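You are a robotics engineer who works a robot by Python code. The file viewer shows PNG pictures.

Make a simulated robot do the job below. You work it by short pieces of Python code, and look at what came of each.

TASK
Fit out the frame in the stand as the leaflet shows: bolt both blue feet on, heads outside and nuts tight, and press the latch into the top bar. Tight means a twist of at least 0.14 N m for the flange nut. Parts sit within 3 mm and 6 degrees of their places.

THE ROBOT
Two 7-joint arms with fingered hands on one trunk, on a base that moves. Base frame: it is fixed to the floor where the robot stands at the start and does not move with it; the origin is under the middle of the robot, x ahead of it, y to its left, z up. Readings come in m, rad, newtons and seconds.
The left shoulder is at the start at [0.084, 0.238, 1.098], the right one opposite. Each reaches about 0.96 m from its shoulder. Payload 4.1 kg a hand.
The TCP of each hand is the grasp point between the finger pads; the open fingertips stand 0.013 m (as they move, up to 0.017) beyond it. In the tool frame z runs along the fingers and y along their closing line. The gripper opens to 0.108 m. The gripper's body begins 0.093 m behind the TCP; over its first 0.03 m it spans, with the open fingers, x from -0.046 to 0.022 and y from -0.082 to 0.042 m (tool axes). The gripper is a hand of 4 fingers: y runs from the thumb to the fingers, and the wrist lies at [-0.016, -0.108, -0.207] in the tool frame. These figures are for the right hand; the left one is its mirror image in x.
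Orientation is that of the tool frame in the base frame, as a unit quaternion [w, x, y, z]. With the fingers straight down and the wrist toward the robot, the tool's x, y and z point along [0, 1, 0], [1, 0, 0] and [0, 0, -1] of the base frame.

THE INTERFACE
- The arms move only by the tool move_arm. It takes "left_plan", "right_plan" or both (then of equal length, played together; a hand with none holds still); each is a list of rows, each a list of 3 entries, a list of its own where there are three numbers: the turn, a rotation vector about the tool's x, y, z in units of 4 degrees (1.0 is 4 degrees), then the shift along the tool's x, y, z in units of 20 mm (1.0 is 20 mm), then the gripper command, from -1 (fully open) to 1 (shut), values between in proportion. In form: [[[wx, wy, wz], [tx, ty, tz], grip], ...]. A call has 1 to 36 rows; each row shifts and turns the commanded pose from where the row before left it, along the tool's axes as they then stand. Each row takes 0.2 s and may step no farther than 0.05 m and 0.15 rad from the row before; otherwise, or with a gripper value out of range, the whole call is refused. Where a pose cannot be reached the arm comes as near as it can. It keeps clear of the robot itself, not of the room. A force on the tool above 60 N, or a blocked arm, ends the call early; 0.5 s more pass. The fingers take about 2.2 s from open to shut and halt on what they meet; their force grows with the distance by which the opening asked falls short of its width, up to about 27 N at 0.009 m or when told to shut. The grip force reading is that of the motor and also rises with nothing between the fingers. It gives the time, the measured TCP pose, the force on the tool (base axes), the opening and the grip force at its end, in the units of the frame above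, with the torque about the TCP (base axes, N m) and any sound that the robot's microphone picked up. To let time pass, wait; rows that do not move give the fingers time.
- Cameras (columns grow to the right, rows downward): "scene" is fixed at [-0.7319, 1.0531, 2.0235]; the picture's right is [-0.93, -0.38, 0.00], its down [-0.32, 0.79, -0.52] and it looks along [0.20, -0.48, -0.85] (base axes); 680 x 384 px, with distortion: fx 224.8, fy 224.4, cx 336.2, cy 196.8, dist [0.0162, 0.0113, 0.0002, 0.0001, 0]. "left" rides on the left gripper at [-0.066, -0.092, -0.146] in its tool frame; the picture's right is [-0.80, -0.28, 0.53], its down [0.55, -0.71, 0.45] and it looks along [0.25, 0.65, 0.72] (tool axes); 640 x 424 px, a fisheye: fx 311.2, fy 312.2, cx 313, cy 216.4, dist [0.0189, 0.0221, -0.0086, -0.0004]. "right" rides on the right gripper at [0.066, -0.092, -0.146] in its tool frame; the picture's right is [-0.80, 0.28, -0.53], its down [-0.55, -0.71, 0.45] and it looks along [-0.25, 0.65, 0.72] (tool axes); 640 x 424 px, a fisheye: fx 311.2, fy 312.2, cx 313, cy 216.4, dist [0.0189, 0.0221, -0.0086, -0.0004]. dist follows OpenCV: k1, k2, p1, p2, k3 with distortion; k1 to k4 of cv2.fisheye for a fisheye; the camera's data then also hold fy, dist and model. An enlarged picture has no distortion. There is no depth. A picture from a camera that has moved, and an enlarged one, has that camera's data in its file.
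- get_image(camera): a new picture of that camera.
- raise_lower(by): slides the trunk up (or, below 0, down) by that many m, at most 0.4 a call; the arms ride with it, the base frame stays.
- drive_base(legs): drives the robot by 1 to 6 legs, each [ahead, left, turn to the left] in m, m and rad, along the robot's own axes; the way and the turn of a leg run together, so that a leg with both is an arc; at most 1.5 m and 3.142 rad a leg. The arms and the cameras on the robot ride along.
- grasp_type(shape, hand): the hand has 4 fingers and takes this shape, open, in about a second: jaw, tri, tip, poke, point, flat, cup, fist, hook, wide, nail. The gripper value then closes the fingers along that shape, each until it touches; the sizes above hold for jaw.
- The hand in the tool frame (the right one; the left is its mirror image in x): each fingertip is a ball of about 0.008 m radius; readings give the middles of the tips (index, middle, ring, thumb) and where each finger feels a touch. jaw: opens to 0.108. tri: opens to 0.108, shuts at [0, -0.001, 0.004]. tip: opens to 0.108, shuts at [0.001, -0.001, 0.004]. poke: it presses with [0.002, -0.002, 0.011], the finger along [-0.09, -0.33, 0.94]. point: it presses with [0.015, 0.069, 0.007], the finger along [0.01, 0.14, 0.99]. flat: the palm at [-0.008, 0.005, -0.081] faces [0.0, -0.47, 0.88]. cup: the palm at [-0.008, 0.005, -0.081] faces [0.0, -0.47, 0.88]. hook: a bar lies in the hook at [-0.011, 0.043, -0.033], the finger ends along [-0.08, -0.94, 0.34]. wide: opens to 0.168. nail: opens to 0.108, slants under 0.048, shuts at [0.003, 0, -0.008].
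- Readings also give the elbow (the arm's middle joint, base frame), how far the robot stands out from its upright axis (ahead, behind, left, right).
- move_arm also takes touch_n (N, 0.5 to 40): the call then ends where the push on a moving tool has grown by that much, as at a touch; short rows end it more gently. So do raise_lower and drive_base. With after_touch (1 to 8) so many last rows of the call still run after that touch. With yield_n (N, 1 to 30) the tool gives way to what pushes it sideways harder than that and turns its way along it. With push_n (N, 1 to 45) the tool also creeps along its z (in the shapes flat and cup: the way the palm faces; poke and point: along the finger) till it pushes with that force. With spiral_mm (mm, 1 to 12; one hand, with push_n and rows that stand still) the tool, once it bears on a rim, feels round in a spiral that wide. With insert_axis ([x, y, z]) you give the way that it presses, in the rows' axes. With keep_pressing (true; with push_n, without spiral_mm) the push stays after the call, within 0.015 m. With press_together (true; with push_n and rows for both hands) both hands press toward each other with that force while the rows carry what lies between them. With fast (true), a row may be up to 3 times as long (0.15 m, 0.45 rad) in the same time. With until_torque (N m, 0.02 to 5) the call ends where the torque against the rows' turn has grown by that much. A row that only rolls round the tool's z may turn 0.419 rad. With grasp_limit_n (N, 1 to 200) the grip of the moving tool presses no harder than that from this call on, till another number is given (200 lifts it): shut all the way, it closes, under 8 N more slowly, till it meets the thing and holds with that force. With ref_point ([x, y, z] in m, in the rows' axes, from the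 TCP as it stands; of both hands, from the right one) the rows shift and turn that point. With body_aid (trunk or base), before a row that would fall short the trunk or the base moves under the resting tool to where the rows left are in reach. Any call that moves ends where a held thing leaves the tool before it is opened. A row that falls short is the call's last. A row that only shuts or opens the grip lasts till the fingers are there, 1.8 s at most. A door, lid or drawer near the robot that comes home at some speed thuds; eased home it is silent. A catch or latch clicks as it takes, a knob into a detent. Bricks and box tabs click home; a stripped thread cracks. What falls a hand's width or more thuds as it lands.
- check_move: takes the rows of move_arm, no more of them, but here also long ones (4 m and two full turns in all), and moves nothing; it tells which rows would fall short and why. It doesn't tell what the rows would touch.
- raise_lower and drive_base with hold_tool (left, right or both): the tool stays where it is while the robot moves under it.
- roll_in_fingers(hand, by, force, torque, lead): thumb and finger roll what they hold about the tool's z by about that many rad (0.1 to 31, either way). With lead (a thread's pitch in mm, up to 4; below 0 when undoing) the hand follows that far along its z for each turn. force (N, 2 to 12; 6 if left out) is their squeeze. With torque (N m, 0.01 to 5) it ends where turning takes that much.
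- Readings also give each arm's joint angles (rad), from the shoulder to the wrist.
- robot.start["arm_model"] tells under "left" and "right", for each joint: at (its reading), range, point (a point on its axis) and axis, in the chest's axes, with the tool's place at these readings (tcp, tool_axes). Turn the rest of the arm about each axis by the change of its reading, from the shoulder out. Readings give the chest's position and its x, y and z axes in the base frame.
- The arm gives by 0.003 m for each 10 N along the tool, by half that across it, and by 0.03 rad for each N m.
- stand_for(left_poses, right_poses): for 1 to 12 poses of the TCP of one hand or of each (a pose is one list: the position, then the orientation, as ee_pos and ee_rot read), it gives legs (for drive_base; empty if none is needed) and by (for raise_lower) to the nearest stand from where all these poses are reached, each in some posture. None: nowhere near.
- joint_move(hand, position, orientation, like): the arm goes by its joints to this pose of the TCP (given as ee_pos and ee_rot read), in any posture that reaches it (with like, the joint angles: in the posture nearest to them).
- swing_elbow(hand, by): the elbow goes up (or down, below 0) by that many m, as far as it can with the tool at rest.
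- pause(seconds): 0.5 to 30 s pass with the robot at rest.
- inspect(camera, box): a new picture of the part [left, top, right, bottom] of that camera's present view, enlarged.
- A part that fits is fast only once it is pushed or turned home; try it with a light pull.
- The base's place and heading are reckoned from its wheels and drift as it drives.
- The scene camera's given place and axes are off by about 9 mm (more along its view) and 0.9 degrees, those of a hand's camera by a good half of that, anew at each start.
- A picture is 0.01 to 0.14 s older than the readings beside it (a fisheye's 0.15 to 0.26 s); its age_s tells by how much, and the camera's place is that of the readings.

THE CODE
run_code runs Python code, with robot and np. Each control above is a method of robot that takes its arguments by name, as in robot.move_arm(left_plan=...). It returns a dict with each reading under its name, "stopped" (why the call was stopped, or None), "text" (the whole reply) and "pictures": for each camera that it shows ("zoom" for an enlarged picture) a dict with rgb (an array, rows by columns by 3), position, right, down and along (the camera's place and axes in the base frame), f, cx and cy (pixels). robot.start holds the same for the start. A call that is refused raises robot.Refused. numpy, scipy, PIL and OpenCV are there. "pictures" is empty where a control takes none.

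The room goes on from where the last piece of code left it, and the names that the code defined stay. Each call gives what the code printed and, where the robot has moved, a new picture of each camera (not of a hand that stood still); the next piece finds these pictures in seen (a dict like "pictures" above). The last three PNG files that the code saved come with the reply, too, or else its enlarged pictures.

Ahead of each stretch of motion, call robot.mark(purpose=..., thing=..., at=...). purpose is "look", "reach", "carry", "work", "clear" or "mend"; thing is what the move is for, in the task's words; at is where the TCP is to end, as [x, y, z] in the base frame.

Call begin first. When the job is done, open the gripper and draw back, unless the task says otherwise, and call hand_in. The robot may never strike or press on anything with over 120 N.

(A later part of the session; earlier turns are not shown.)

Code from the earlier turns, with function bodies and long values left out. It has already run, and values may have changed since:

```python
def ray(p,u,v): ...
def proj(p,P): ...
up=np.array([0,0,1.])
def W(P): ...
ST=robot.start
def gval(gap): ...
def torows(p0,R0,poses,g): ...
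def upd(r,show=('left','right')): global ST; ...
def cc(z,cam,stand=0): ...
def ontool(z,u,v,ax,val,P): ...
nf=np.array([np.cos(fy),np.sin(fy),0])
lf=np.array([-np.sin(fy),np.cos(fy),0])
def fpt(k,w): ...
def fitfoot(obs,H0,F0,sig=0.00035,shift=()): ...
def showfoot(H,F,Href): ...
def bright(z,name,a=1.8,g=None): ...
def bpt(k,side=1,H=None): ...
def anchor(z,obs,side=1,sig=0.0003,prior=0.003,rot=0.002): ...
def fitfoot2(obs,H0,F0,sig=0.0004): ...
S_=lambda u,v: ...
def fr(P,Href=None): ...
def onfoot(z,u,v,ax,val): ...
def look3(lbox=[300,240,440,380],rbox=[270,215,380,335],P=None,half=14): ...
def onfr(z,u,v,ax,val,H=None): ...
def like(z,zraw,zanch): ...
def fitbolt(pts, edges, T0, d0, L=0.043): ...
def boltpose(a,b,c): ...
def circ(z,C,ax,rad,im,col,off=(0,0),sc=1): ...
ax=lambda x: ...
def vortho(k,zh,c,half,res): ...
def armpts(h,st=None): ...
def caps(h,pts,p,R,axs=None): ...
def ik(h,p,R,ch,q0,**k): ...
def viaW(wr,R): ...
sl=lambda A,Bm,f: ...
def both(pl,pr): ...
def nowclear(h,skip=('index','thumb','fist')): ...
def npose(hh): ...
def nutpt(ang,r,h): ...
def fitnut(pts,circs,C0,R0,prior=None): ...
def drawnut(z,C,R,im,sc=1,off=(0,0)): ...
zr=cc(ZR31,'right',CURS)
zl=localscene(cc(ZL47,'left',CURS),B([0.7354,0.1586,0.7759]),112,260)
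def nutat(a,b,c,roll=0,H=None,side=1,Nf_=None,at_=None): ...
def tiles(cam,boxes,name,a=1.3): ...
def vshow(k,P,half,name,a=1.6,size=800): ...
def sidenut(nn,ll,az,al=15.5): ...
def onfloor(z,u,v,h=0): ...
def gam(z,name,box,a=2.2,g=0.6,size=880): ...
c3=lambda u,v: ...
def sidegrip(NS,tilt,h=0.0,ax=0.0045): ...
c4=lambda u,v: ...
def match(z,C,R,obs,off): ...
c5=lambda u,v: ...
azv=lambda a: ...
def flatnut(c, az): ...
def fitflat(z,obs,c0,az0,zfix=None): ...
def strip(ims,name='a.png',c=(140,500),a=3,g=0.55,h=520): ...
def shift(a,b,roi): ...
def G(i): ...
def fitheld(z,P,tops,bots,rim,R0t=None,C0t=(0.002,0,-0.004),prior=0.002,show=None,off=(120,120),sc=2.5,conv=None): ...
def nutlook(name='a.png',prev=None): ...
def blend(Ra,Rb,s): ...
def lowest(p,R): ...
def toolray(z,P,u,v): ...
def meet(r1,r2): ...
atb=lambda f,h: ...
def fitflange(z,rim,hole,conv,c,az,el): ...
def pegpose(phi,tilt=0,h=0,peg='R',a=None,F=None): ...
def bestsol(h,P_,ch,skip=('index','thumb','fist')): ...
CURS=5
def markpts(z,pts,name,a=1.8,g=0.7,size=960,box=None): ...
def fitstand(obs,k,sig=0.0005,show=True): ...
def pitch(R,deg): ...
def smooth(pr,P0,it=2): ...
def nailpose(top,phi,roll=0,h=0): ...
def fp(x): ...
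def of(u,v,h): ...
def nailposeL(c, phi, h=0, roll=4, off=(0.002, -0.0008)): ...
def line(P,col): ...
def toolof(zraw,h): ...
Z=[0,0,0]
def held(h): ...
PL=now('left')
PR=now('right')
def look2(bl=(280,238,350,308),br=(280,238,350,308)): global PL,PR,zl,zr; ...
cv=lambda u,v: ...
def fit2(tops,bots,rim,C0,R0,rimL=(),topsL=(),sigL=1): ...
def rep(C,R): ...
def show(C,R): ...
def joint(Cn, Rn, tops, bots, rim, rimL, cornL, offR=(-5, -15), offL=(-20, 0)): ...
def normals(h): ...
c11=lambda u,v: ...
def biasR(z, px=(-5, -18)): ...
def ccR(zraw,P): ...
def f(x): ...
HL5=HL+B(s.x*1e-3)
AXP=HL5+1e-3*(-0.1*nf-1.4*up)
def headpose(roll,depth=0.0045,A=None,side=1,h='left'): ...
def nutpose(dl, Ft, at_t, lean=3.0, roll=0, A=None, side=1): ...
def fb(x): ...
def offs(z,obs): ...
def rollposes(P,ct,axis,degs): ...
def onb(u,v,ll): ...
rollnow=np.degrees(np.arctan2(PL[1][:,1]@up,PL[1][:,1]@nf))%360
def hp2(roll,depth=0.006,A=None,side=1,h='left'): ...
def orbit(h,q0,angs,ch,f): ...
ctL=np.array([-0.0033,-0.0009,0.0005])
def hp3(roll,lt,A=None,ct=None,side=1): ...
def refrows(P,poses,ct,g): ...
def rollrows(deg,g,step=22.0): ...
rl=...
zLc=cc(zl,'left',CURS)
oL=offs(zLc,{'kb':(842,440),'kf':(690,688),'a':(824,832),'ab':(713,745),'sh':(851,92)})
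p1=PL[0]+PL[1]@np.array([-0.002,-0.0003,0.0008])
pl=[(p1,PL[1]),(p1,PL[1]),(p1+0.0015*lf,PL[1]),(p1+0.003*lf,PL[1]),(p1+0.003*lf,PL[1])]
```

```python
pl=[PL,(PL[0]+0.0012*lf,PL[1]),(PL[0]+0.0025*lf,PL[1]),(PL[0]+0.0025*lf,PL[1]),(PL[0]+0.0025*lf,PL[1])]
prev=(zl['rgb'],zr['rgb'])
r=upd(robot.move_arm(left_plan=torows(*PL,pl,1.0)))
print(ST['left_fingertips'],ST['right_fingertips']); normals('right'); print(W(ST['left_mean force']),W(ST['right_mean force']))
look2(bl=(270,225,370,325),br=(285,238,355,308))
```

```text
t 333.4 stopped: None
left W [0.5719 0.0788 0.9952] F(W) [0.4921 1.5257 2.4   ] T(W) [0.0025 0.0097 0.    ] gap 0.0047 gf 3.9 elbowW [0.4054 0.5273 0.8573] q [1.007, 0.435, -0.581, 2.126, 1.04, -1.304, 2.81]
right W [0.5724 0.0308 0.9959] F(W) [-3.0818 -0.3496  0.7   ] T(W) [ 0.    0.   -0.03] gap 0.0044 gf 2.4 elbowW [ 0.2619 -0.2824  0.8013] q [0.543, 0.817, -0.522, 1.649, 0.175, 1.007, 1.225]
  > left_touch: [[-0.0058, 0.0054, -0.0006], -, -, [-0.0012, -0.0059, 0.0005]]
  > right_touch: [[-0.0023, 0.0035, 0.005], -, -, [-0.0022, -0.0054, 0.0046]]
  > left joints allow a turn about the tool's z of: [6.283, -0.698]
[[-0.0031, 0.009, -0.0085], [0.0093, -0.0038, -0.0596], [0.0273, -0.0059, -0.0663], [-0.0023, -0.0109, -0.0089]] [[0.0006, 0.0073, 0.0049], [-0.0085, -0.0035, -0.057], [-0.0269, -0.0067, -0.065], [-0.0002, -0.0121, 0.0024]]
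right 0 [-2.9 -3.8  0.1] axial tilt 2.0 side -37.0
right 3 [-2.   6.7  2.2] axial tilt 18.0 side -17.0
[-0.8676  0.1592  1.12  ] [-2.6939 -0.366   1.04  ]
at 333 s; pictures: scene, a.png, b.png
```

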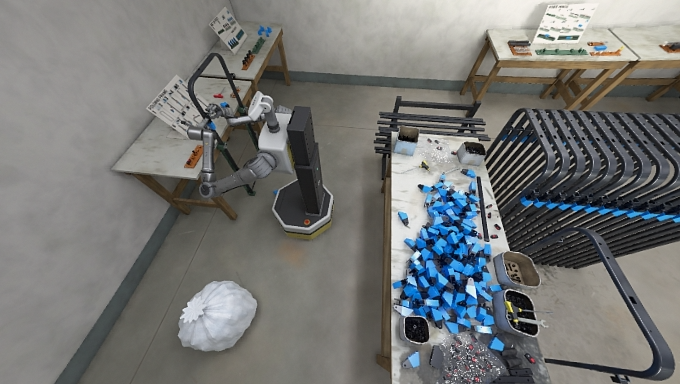

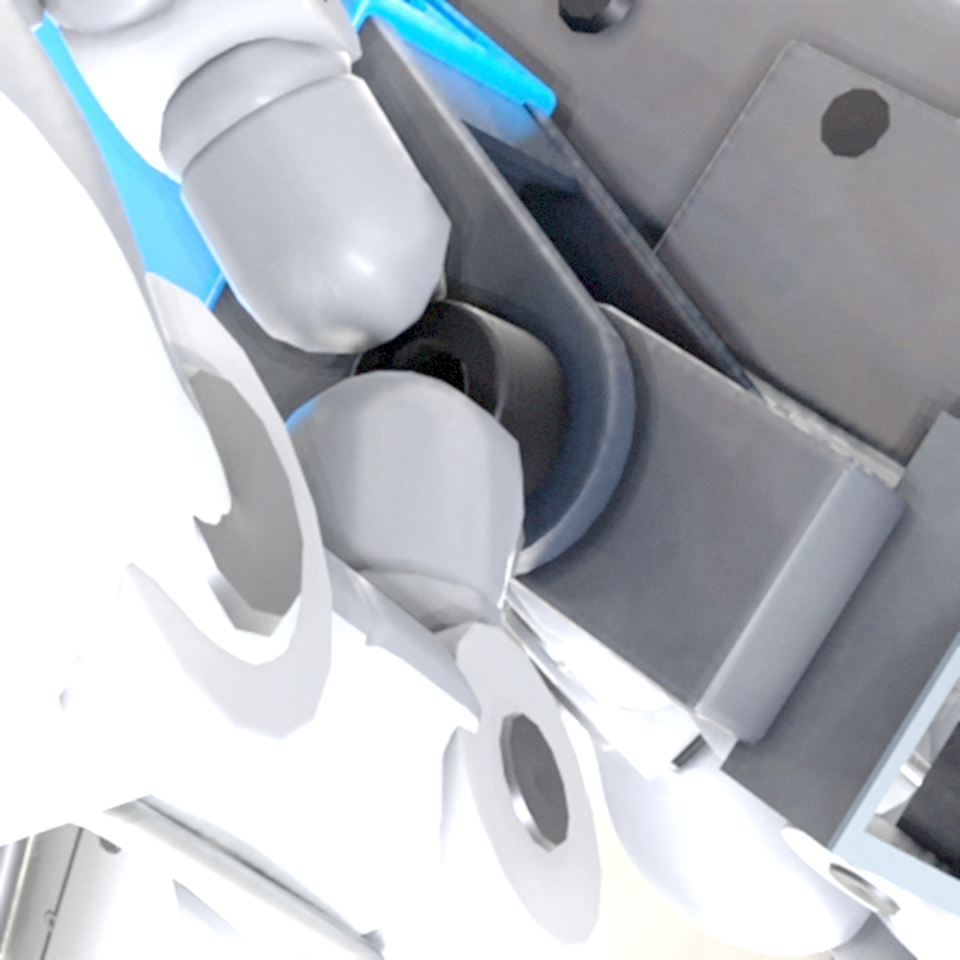

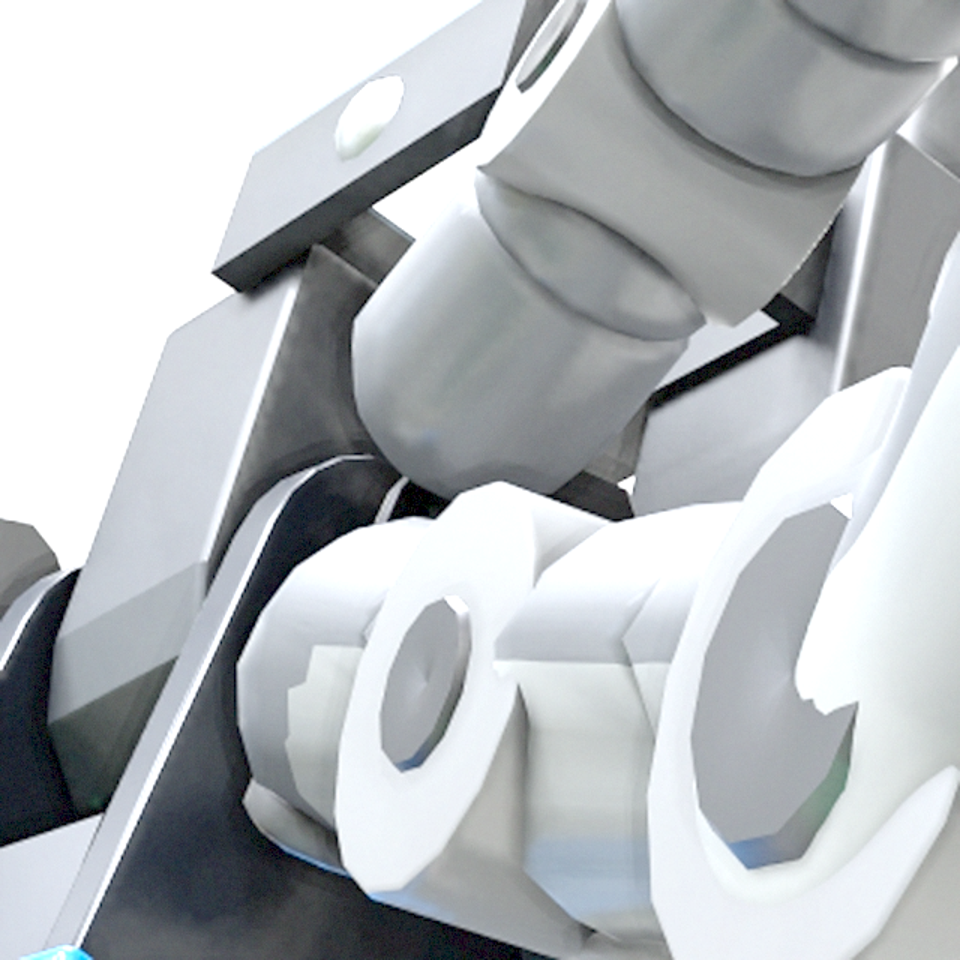

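```python
r=upd(robot.move_arm(right_plan=torows(*PR,[(PR[0]-0.0008*nf,PR[1])],1.0),grasp_limit_n=1.5),show=('right',))
p1=PL[0]+PL[1]@np.array([-0.0015,0.0,0.0043])
r=upd(robot.move_arm(left_plan=torows(*PL,[PL,(p1,PL[1]),(p1,PL[1]),(p1,PL[1]),(p1,PL[1])],[gval(0.016)]*3+[1,1]),grasp_limit_n=10))
print(ST['left_fingertips'],ST['right_fingertips']); normals('right')
look2(bl=(270,225,370,325),br=(285,238,355,308))
```

```text
t 334.1 stopped: None
right W [0.572  0.0307 0.9961] F(W) [-1.482 -0.551  1.2  ] T(W) [0.0122 0.0072 0.02  ] gap 0.0049 gf 1.6 elbowW [ 0.2655 -0.284   0.7976] q [0.541, 0.817, -0.52, 1.655, 0.175, 1.005, 1.225]
  > left_touch: [[-0.0052, 0.0062, 0.0001], -, -, [-0.0014, -0.006, -0.0008]]
  > right_touch: [[-0.0021, 0.0045, 0.0051], -, -, [-0.0018, -0.0046, 0.0044]]
  > right joints allow a turn about the tool's z of: [4.189, -5.236]
t 337.2 stopped: None
left W [0.5729 0.0748 0.9949] F(W) [-0.8151  2.0653  0.1   ] T(W) [ 0.0196  0.0363 -0.02  ] gap 0.0065 gf 4.5 elbowW [0.4053 0.5204 0.8564] q [1.014, 0.426, -0.585, 2.115, 1.035, -1.304, 2.812]
right W [0.572  0.0307 0.996 ] F(W) [-0.7486  0.7068  0.7   ] T(W) [-0.0243 -0.0144  0.03  ] gap 0.0056 gf 1.5 elbowW [ 0.2655 -0.284   0.7976] q [0.541, 0.819, -0.52, 1.655, 0.175, 1.005, 1.225]
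  > left_touch: [[-0.0046, 0.0057, -0.0058], -, -, [-0.0018, -0.0065, -0.0043]]
  > right_touch: [[-0.0029, 0.0041, 0.0053], -, -, [-0.0031, -0.006, 0.0034]]
  > left joints allow a turn about the tool's z of: [6.283, -0.698]
[[-0.0025, 0.0108, -0.0079], [0.0098, -0.005, -0.0594], [0.0272, -0.0068, -0.0672], [-0.0027, -0.0118, -0.0092]] [[0.0015, 0.0073, 0.0048], [-0.01, -0.0039, -0.0547], [-0.0271, -0.0072, -0.063], [-0.0002, -0.0121, 0.0024]]
right 0 [-4.4 -3.2  0.5] axial tilt 9.0 side -54.0
right 3 [-2.9  6.1  1. ] axial tilt 9.0 side -25.0
at 337 s; pictures: scene, left, a.png, b.png
```

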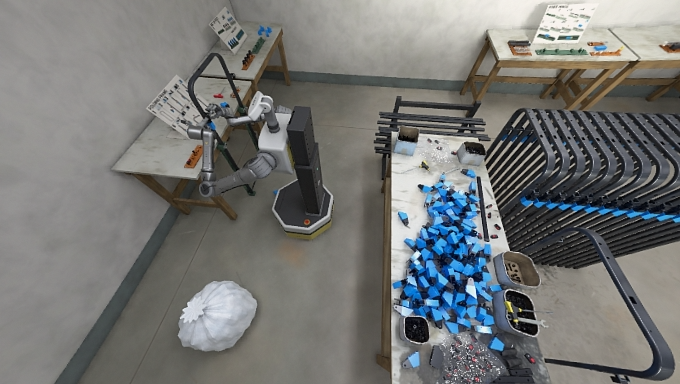

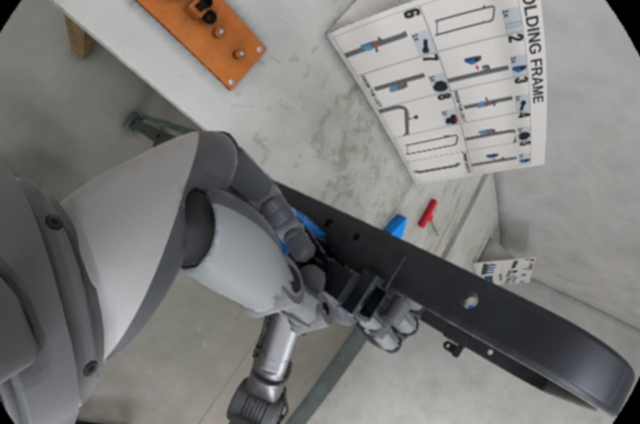

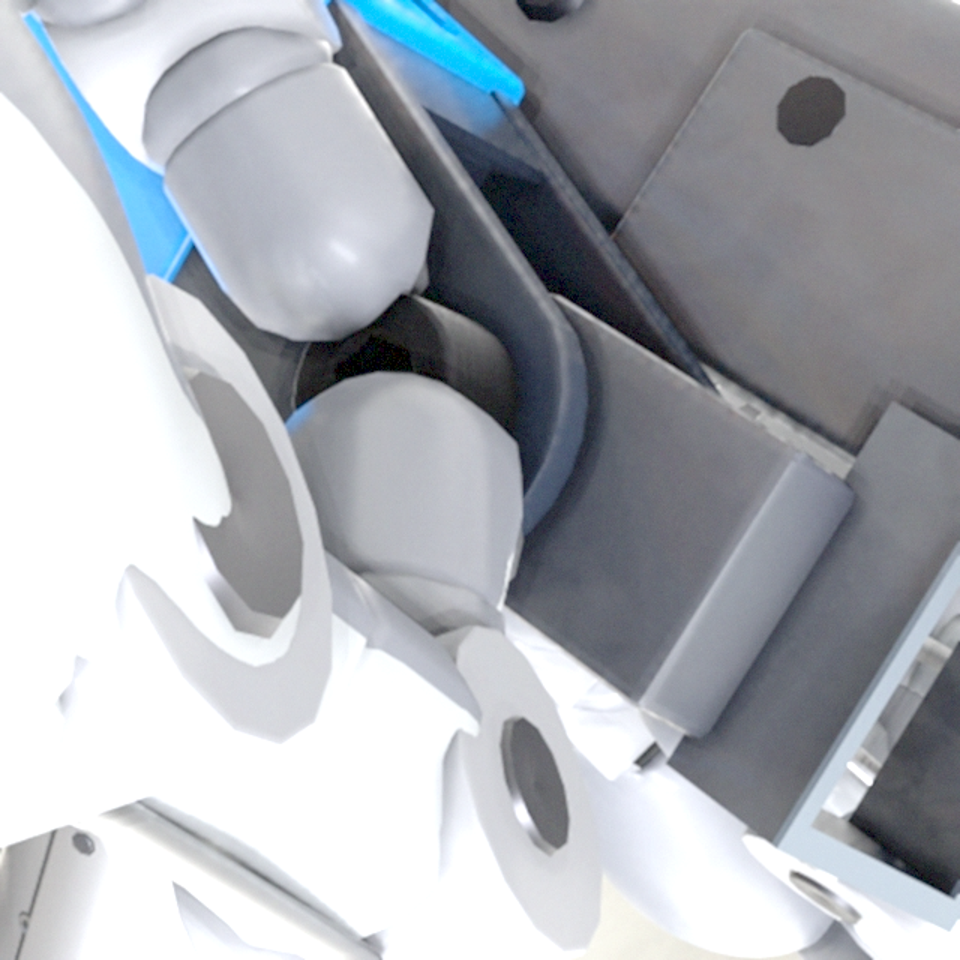

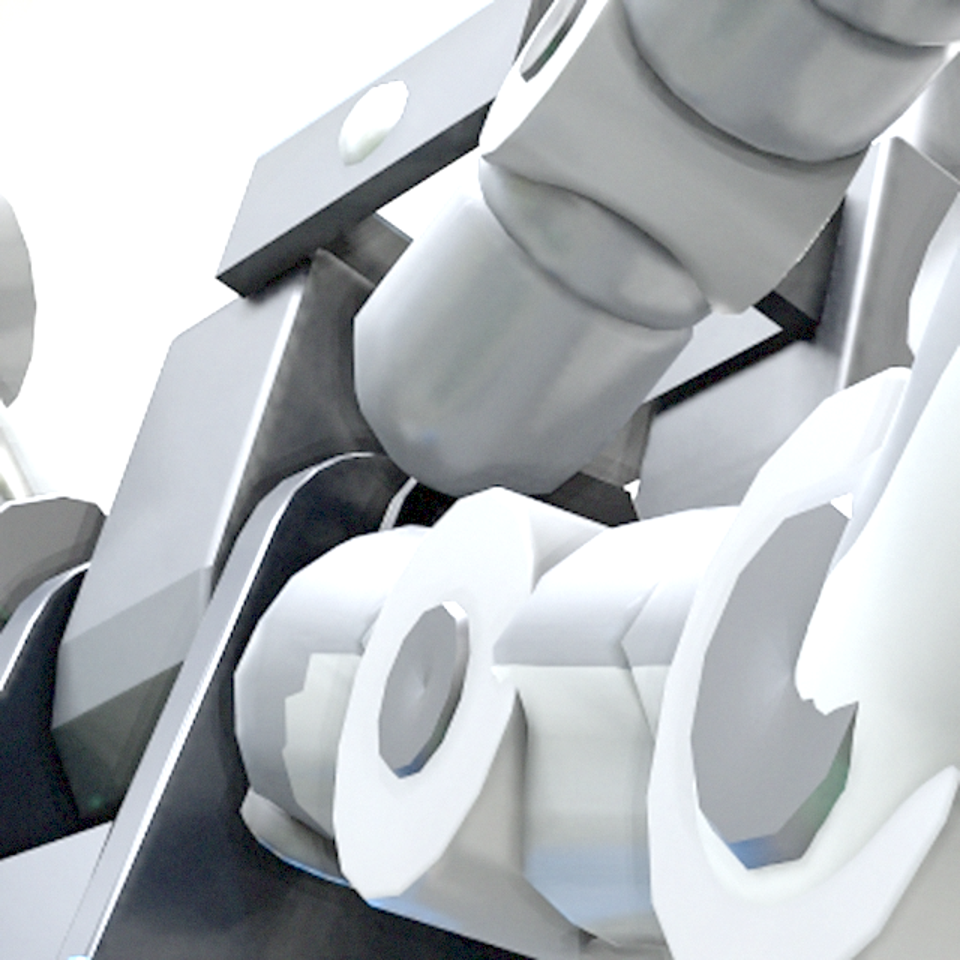

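```python
ctL=np.array([-0.004,-0.0007,0.0])
prevR=zr['rgb']
r=upd(robot.move_arm(left_plan=rollrows(260,1.0),ref_point=ctL.tolist(),yield_n=2.5))
print(ST['left_fingertips'],ST['right_fingertips']); normals('right')
look2(bl=(285,235,385,335),br=(285,238,355,308))
print(fr(PL[0],HL5),np.degrees(np.arctan2(PL[1][:,1]@up,PL[1][:,1]@nf))%360,W(PL[1][:,2]))
```

```text
t 340.3 stopped: None
left W [0.5715 0.0785 0.9995] F(W) [3.4561 2.6278 1.3   ] T(W) [0.0027 0.0509 0.05  ] gap 0.0061 gf 10.3 elbowW [0.4288 0.4837 0.8964] q [1.154, 0.365, -0.644, 1.159, -0.831, 1.482, -0.049]
right W [0.5701 0.0293 0.9954] F(W) [-4.999  -0.5833  0.8   ] T(W) [-0.0268 -0.0241  0.03  ] gap 0.004 gf 1.0 elbowW [ 0.2643 -0.2852  0.7964] q [0.539, 0.819, -0.52, 1.656, 0.175, 1.005, 1.225]
  > left_touch: [[-0.0045, 0.0064, -0.0011], -, -, [-0.0017, -0.0059, -0.0009]]
  > right_touch: [[-0.0033, 0.0038, 0.0052], -, -, -]
  > left joints allow a turn about the tool's z of: [5.411, -5.236]
[[-0.0034, 0.0096, -0.0078], [0.0088, -0.0021, -0.0624], [0.0268, -0.0055, -0.0718], [-0.0019, -0.0116, -0.009]] [[0.0023, 0.0059, 0.0039], [-0.01, -0.0039, -0.0547], [-0.0271, -0.0072, -0.063], [0.0018, -0.0111, 0.0025]]
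right 0 [-5.6 -2.1  1.3] axial tilt 32.0 side -69.0
[-1.2 18.7  4.9] 204.0433788890392 [-0.0142 -0.9965  0.0819]
at 340 s; pictures: scene, left, a.png, b.png
```

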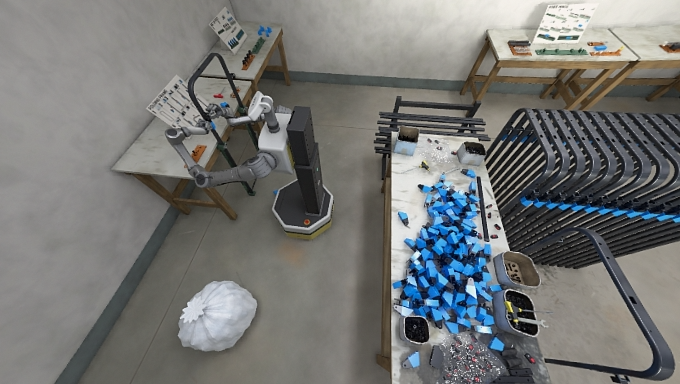

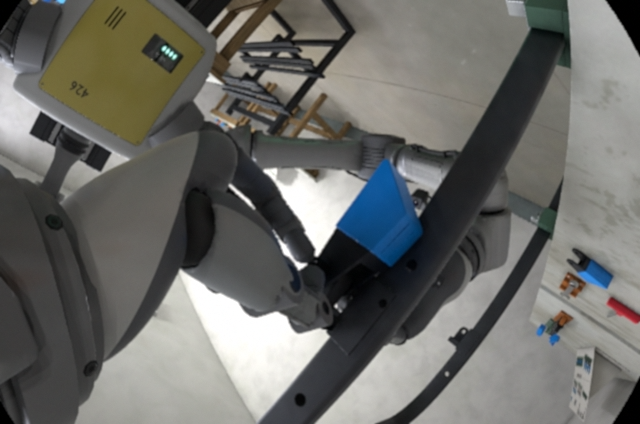

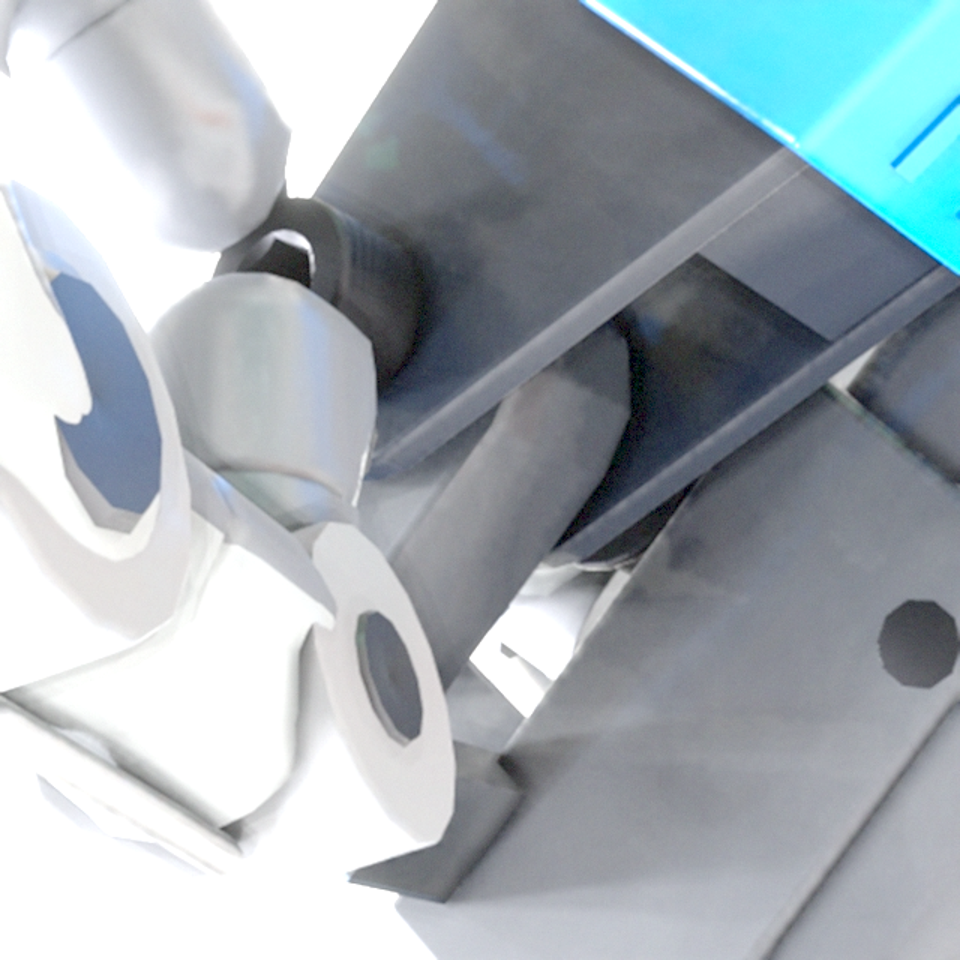

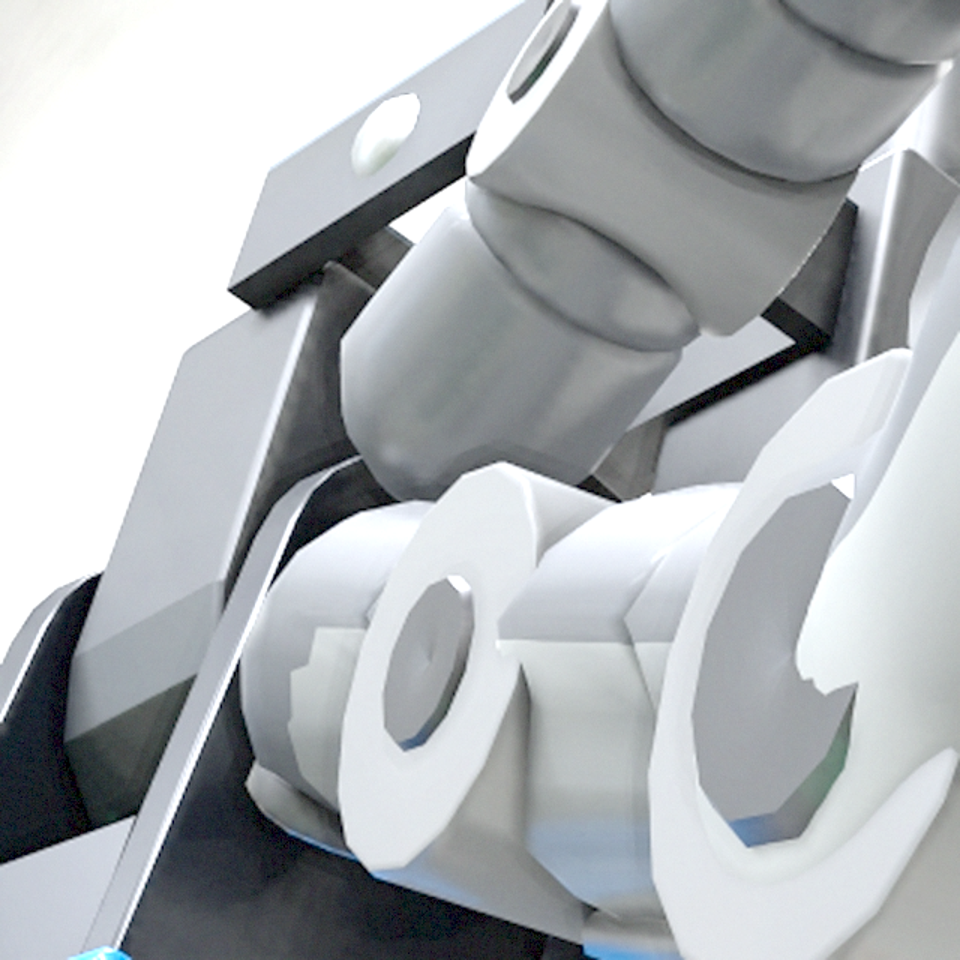

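```python
def rollof(P,side=1): return np.degrees(np.arctan2(side*P[1][:,1]@up,P[1][:,1]@nf))
a0=rollof(PL)%360
AL=AXP+1e-3*(0.8*nf+1.8*up); ctL=np.array([-0.0033,-0.0007,0.0005])
rl=[[Z,Z,gval(0.024)]]+refrows(PL,[hp3(a0,0.0195)],ctL,gval(0.024))+rollrows(-60-a0,gval(0.024))+refrows(hp3(-60,0.0195),[hp3(-60,0.0165),hp3(-60,0.0145)],ctL,gval(0.024))
r=upd(robot.move_arm(right_plan=torows(*PR,[PR,(PR[0]+0.002*nf-0.0005*up-0.001*lf,PR[1]),(PR[0]+0.0035*nf-0.001*up-0.001*lf,PR[1])],gval(0.022))),show=('right',))
r=upd(robot.move_arm(left_plan=rl,ref_point=ctL.tolist()))
print(ST['left_fingertips'],ST['right_fingertips']); normals('right')
look2(bl=(270,225,370,325),br=(285,238,355,308))
print(fr(PL[0],HL5),fr(hp3(-60,0.0145)[0],HL5),rollof(PL),W(PL[1][:,2]))
```

```text
t 342.8 stopped: None
right W [0.5747 0.029  0.9925] F(W) [-2.3617 -1.9779 -6.7   ] T(W) [ 0.0625 -0.1191  0.    ] gap 0.0235 gf 0.1 elbowW [ 0.267  -0.2832  0.798 ] q [0.545, 0.815, -0.524, 1.639, 0.175, 1.018, 1.225]
  > left_touch: [[-0.0043, 0.0062, -0.0012], -, -, [-0.0015, -0.0057, -0.0016]]
  > right_touch: [[0.0011, 0.0247, 0.0048], -, -, -]
  > right joints allow a turn about the tool's z of: [4.189, -5.236]
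t 347.8 stopped: None
left W [0.571 0.072 0.993] F(W) [0.6346 0.8702 0.7   ] T(W) [-0.0266  0.0171  0.    ] gap 0.0245 gf 0.1 elbowW [0.4028 0.5136 0.8479] q [0.991, 0.386, -0.555, 2.119, 1.018, -1.349, 2.793]
right W [0.5756 0.0287 0.9909] F(W) [ -1.9817  -3.726  -10.6   ] T(W) [ 0.0555 -0.0657  0.03  ] gap 0.0221 gf 0.1 elbowW [ 0.267  -0.2832  0.798 ] q [0.543, 0.815, -0.525, 1.637, 0.173, 1.019, 1.223]
  > right_touch: [[0.0012, 0.0263, 0.0052], -, -, -]
  > left joints allow a turn about the tool's z of: [6.283, -0.698]
[[-0.002, 0.02, -0.007], [0.0106, -0.0038, -0.0514], [0.0272, -0.0073, -0.0597], [0.0002, -0.0212, -0.0092]] [[0.0, 0.0181, 0.0054], [-0.0097, -0.0042, -0.0509], [-0.0274, -0.0069, -0.0599], [-0.001, -0.0198, 0.003]]
right 0 [ 1.2  8.2 -0.2] axial tilt -1.0 side 8.0
[-3.2 12.1 -2.9] [-1.8 15.  -1.9] -60.20030972386839 [-0.0078 -1.     -0.0007]
at 348 s; pictures: scene, right, left, a.png, b.png
```

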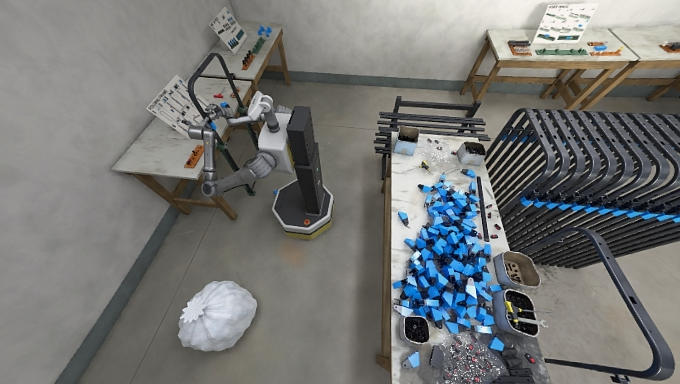

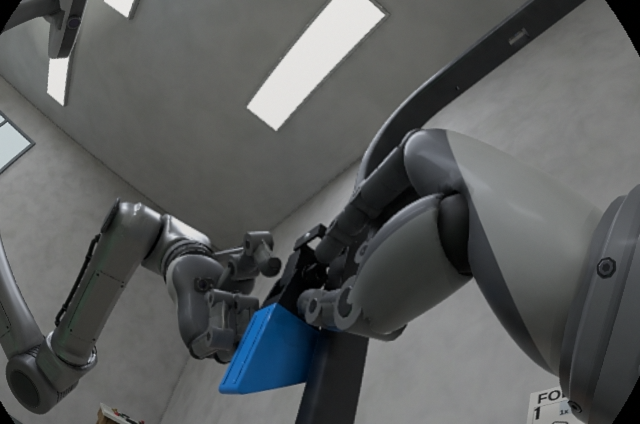

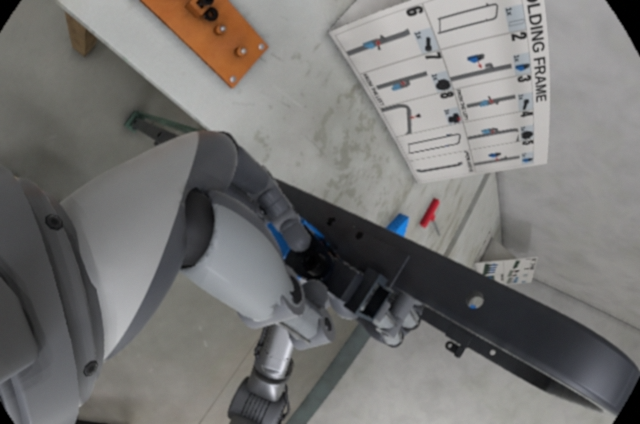

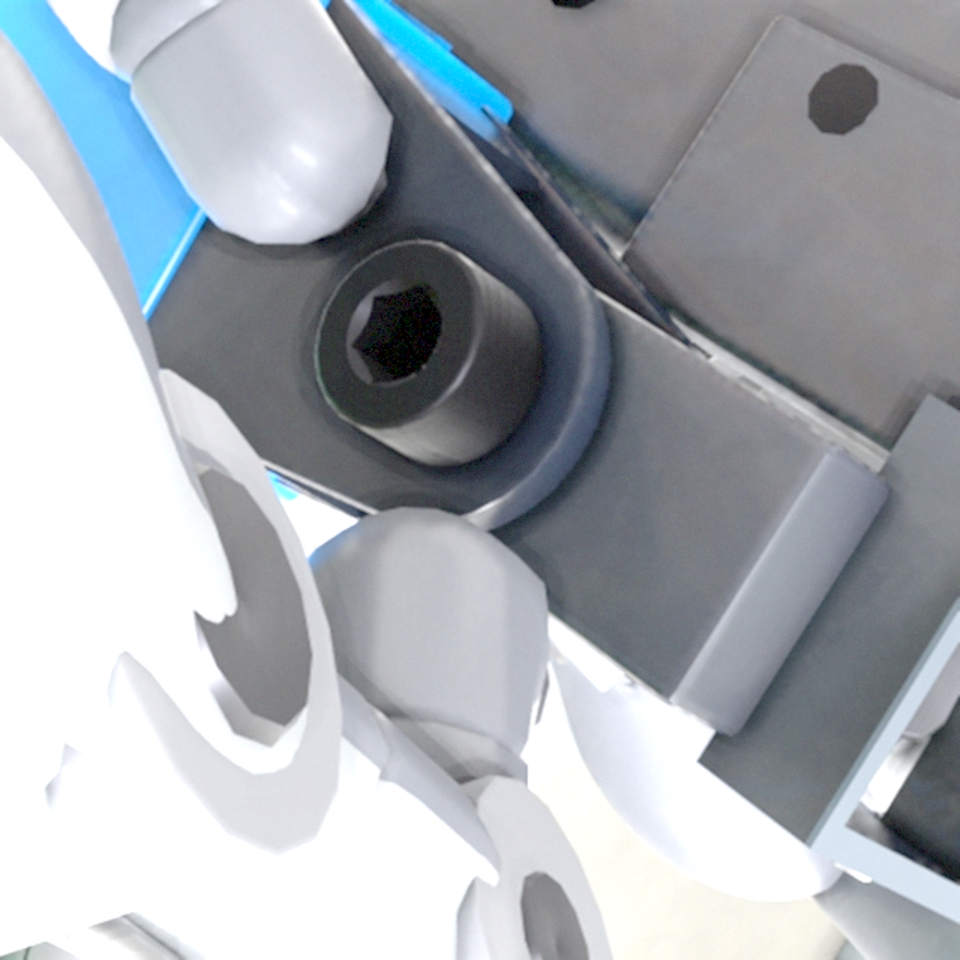

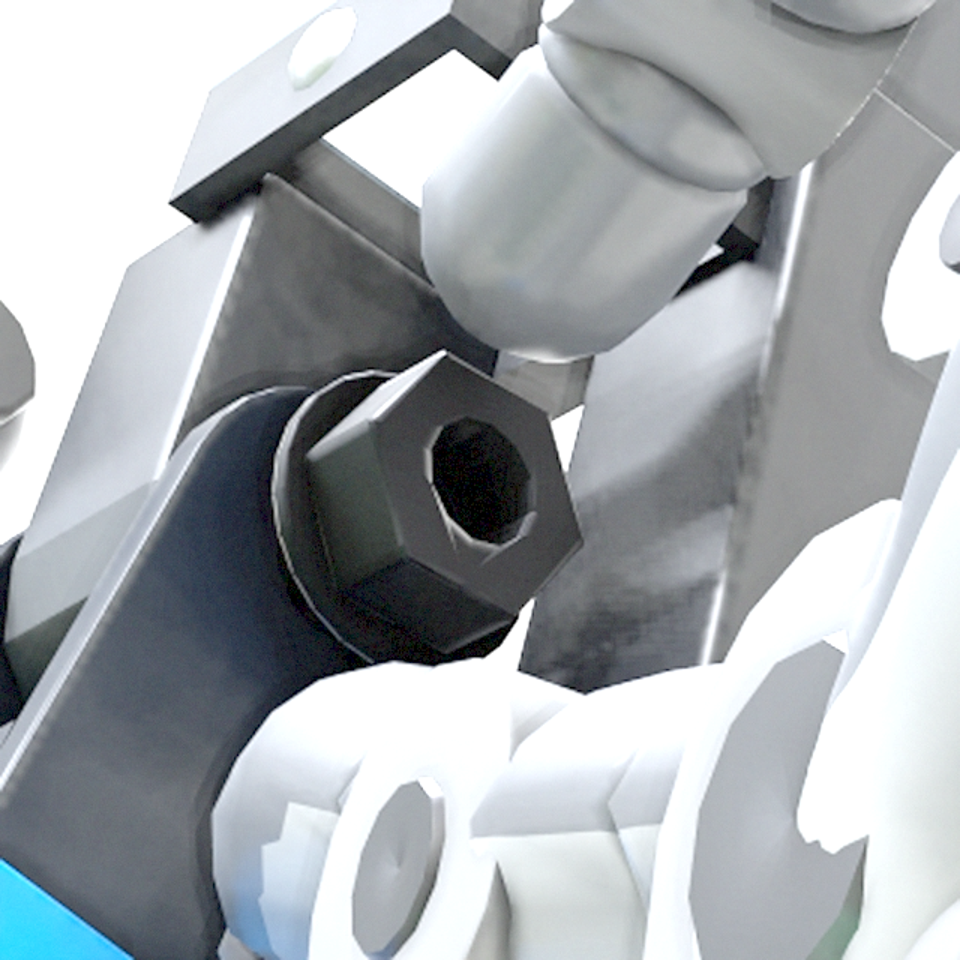

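```python
zR=cc(zr,'right',CURS); zLc=cc(zl,'left',CURS)
oR=offs(zR,{'ab':(169,203),'kf':(127,268),'db':(757,257),'bb':(452,12)})
oL=offs(zLc,{'kb':(832,447),'kf':(672,697),'a':(808,842),'ab':(698,759),'sh':(843,98)})
print('head',onfr(zLc,*cv(395-oL[0],333-oL[1]),1,19.6,HL5),onfr(zLc,*cv(395-oL[0],333-oL[1]),1,20.6,HL5))
print('head in tool',[(ontool(zLc,*cv(395,333),2,zt,PL)*1000).round(1) for zt in (-0.006,-0.007,-0.008)])
def fitR(tops,bots,rim,az0,C0t=(-0.001,0.0,0.004),rc=0.00733):
    C0=PR[0]+PR[1]@np.array(C0t); x0=PR[1]@np.array([np.cos(np.radians(az0)),np.sin(np.radians(az0)),0]); R0=np.stack([x0,np.cross(PR[1][:,2],x0),PR[1][:,2]],1)
    o,d=ray(zR,*cv(*np.mean(tops,0))); 
    if len(tops)==6: C0=o+d*((C0-o)@d)/(d@d)
    pts=match(zR,C0,R0,[(*cv(*p),0) for p in tops]+[(*cv(*p),0.006) for p in bots],np.zeros(2))
    pts=[(a,b,c_,X*np.array([rc/0.00742,rc/0.00742,1])) for a,b,c_,X in pts]
    return fitnut(pts,[(zR,*cv(*p),0.0086,0.0064) for p in rim],C0,R0)
Cn4,Rn4=fitR([(444,352),(548,412),(582,541),(514,613),(408,553),(374,421)],[(308,460),(343,591),(447,652)],[(273,490),(290,570),(340,640),(300,405),(345,375)],0)
rep(Cn4,Rn4)
u,v=(proj(zR,[Cn4+0.0068*Rn4[:,2]])[0]+0.5)*1.5
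for ll in (-16,-17,-18,-19,-20): print(onfr(zR,*cv(u-oR[0],v-oR[1]),1,ll,HL5))
```

```text
[[-30.0, -25.0], [-27.0, -24.0], [-44.0, -13.0], [-34.0, -25.0]]
[[26.0, -27.0], [27.0, -25.0], [21.0, -21.0], [19.0, -24.0], [20.0, -21.0]]
head [-0.0102 19.6    -1.4297] [ 0.0218 20.6    -0.6077]
head in tool [array([-4.9,  1.9, -6. ]), array([-5.3,  1.2, -7. ]), array([-5.8,  0.5, -8. ])]
res [-0.2 -0.1  0.2 -0.1  0.1 -0.1  0.7 -0.2  0.   0.9  0.  -0.4  0.   0.3 -0.4 -0.7  0.1  0.1 -1.1  0.5 -0.3 -1.1  0.8 -0.8 -0.3  0.2 -0.1  0.9  1.5  1.3  0.2
  0.1  0.2  0.5  0.4 -0.1 -0.2  0.1]
R hex end [0.3 3.3 4.9] flange [ 0.8  2.7 11.6] axis [ 0.069 -0.089  0.994] corner az 55.0
L hex end [-1.3 -0.9 38.2] flange [-1.3 -0.8 31.4] axis [ 0.006  0.014 -1.   ] corner az 35.6
W axis [ 0.009  1.    -0.015] hex end [0.5904 0.0241 0.9951]
[  1.8804 -16.       0.9374]
[  1.2973 -17.       0.1817]
[  0.7143 -18.      -0.5739]
[  0.1313 -19.      -1.3296]
[ -0.4518 -20.      -2.0853]
at 348 s; pictures: none, as the robot has not moved
```

```python
rr=[[[0,0,1.25],[-0.03,0,0.03],gval(0.015)],[[0,0,1.25],[-0.03,0,0.045],gval(0.015)],[Z,Z,1.0],[Z,Z,1.0]]
r=upd(robot.move_arm(right_plan=rr,grasp_limit_n=6))
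print(ST['left_fingertips'],ST['right_fingertips']); normals('right')
look2(bl=(270,225,370,325),br=(285,238,355,308))
```

```text
t 353.0 stopped: None
left W [0.5706 0.0723 0.9931] F(W) [ 0.266 -0.171 -0.4  ] T(W) [ 0.0315  0.0023 -0.01  ] gap 0.0246 gf 0.1 elbowW [0.4028 0.5136 0.8479] q [0.991, 0.386, -0.557, 2.117, 1.016, -1.347, 2.793]
right W [0.5769 0.0306 0.9953] F(W) [-0.0019 -0.4123 -0.4   ] T(W) [ 0.0097 -0.0025 -0.01  ] gap 0.0169 gf 6.2 elbowW [ 0.2502 -0.2898  0.7951] q [0.506, 0.834, -0.52, 1.721, 0.232, 0.876, 1.311]
  > right_touch: [[0.0026, 0.0068, 0.0027], -, -, [-0.0014, -0.0073, 0.0029]]
  > right joints allow a turn about the tool's z of: [4.014, -5.411]
[[-0.0001, 0.0201, -0.0073], [0.0106, -0.0038, -0.0514], [0.0272, -0.0073, -0.0597], [0.0002, -0.0212, -0.0092]] [[-0.0001, 0.0119, 0.0029], [-0.0091, -0.0043, -0.0596], [-0.028, -0.0064, -0.0702], [0.0, -0.0127, 0.0018]]
right 0 [ 2.7 -5.1 -0.2] axial tilt -2.0 side 28.0
right 3 [-1.4  5.4  1.1] axial tilt 12.0 side -15.0
at 353 s; pictures: scene, right, a.png, b.png
```

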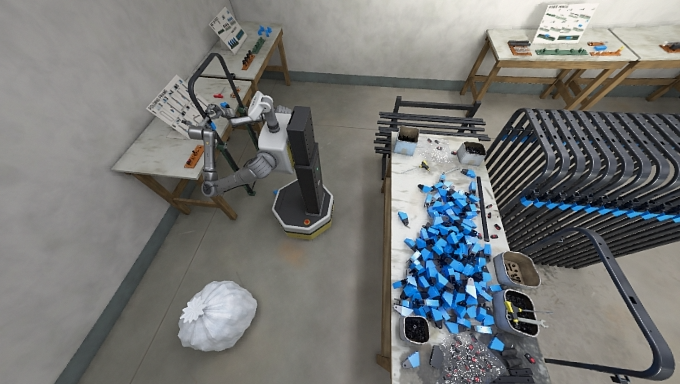

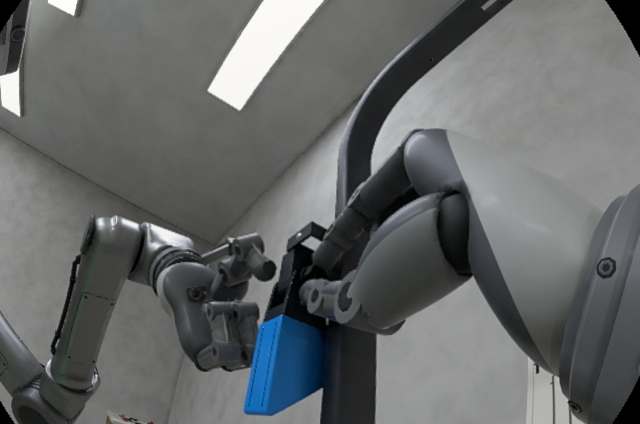

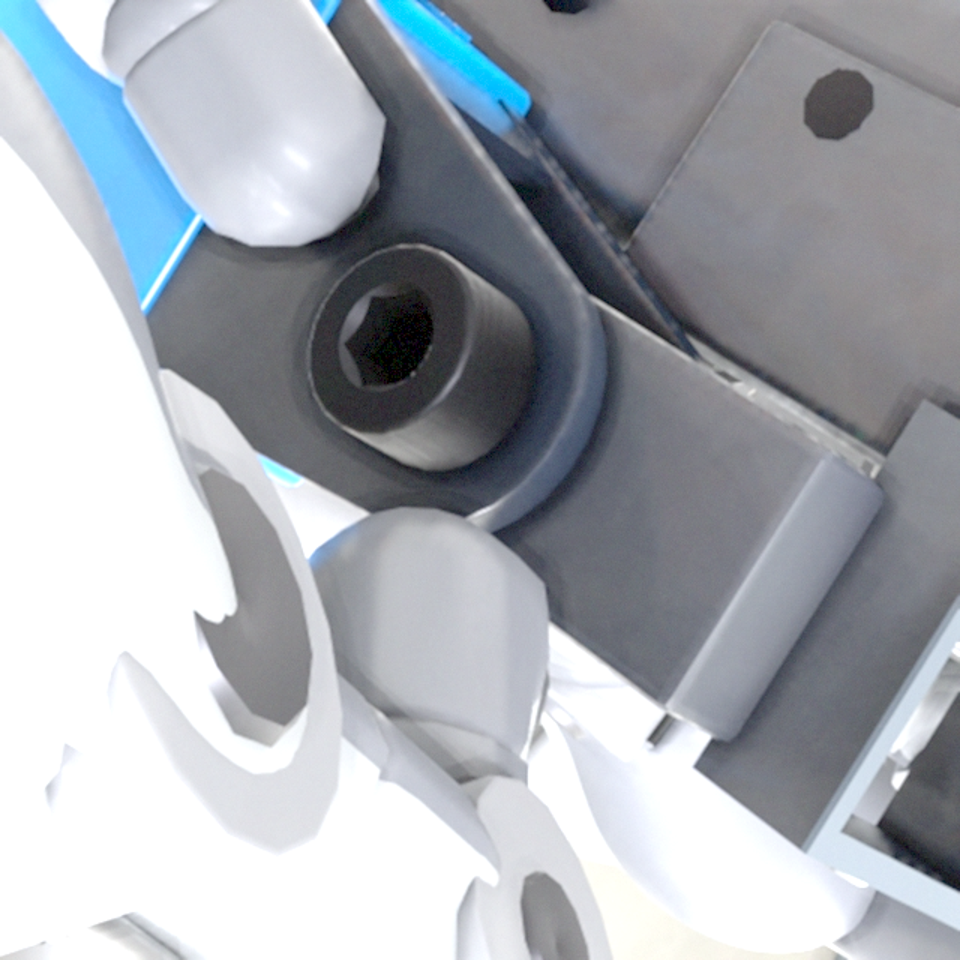

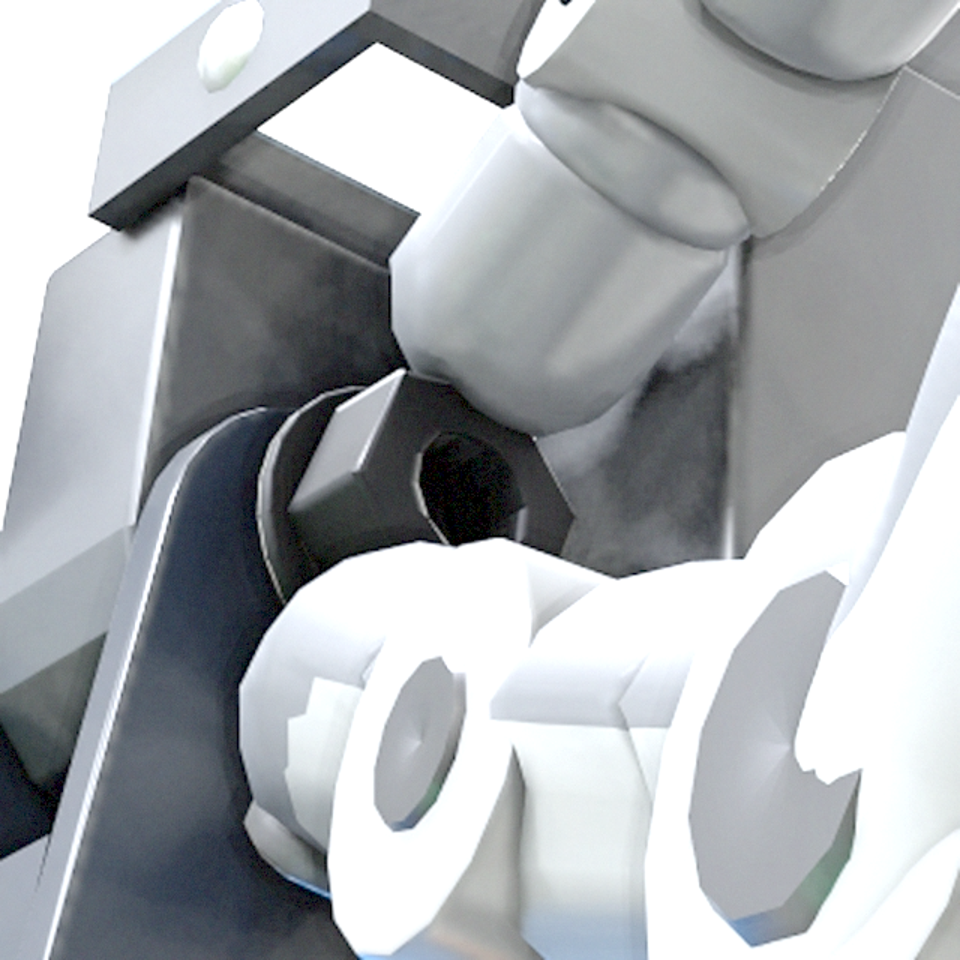

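```python
ctL=np.array([-0.0026,-0.0004,0.0])
sh=(np.array([-0.0023,0.0013,-0.001])/0.02).tolist()
rl=[[Z,sh,gval(0.019)],[Z,Z,1.0],[Z,Z,1.0]]+rollrows(200,1.0)
prevR=zr['rgb']
r=upd(robot.move_arm(left_plan=rl,ref_point=ctL.tolist(),grasp_limit_n=8))
print(ST['left_fingertips'],ST['right_fingertips']); normals('right')
look2(bl=(285,235,385,335),br=(285,238,355,308))
print(fr(PL[0],HL5),rollof(PL),W(PL[1][:,2]))
```

```text
t 356.9 stopped: None
left W [0.5766 0.076  0.9967] F(W) [-0.1938  5.3125  0.5   ] T(W) [-0.0122 -0.0072 -0.01  ] gap 0.0081 gf 5.0 elbowW [0.3998 0.4588 0.8317] q [0.99, 0.248, -0.621, 1.155, -0.443, 1.286, 0.73]
right W [0.577  0.0304 0.9952] F(W) [-0.4921 -1.5257  0.2   ] T(W) [ 0.0023 -0.0315  0.04  ] gap 0.0163 gf 6.0 elbowW [ 0.2515 -0.2908  0.797 ] q [0.506, 0.834, -0.518, 1.721, 0.234, 0.876, 1.311]
  > left_touch: [[-0.0033, 0.0057, -0.0029], -, -, [-0.0008, -0.0062, -0.0028]]
  > right_touch: [[0.0008, 0.0063, 0.0023], -, -, [-0.0004, -0.007, 0.0037]]
  > left joints allow a turn about the tool's z of: [6.283, -4.014]
[[-0.0032, 0.01, -0.0081], [0.0088, -0.0049, -0.0588], [0.0273, -0.0063, -0.0671], [-0.0017, -0.0115, -0.008]] [[-0.0001, 0.0119, 0.0029], [-0.0087, -0.0031, -0.0633], [-0.0259, -0.0045, -0.0714], [0.0, -0.0127, 0.0018]]
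right 0 [ 0.9 -5.6 -0.6] axial tilt -6.0 side 9.0
right 3 [-0.4  5.7  1.9] axial tilt 18.0 side -4.0
[ 3.5 16.6 -0.8] 139.84983465381794 [-0.0096 -1.     -0.002 ]
at 357 s; pictures: scene, left, a.png, b.png
```

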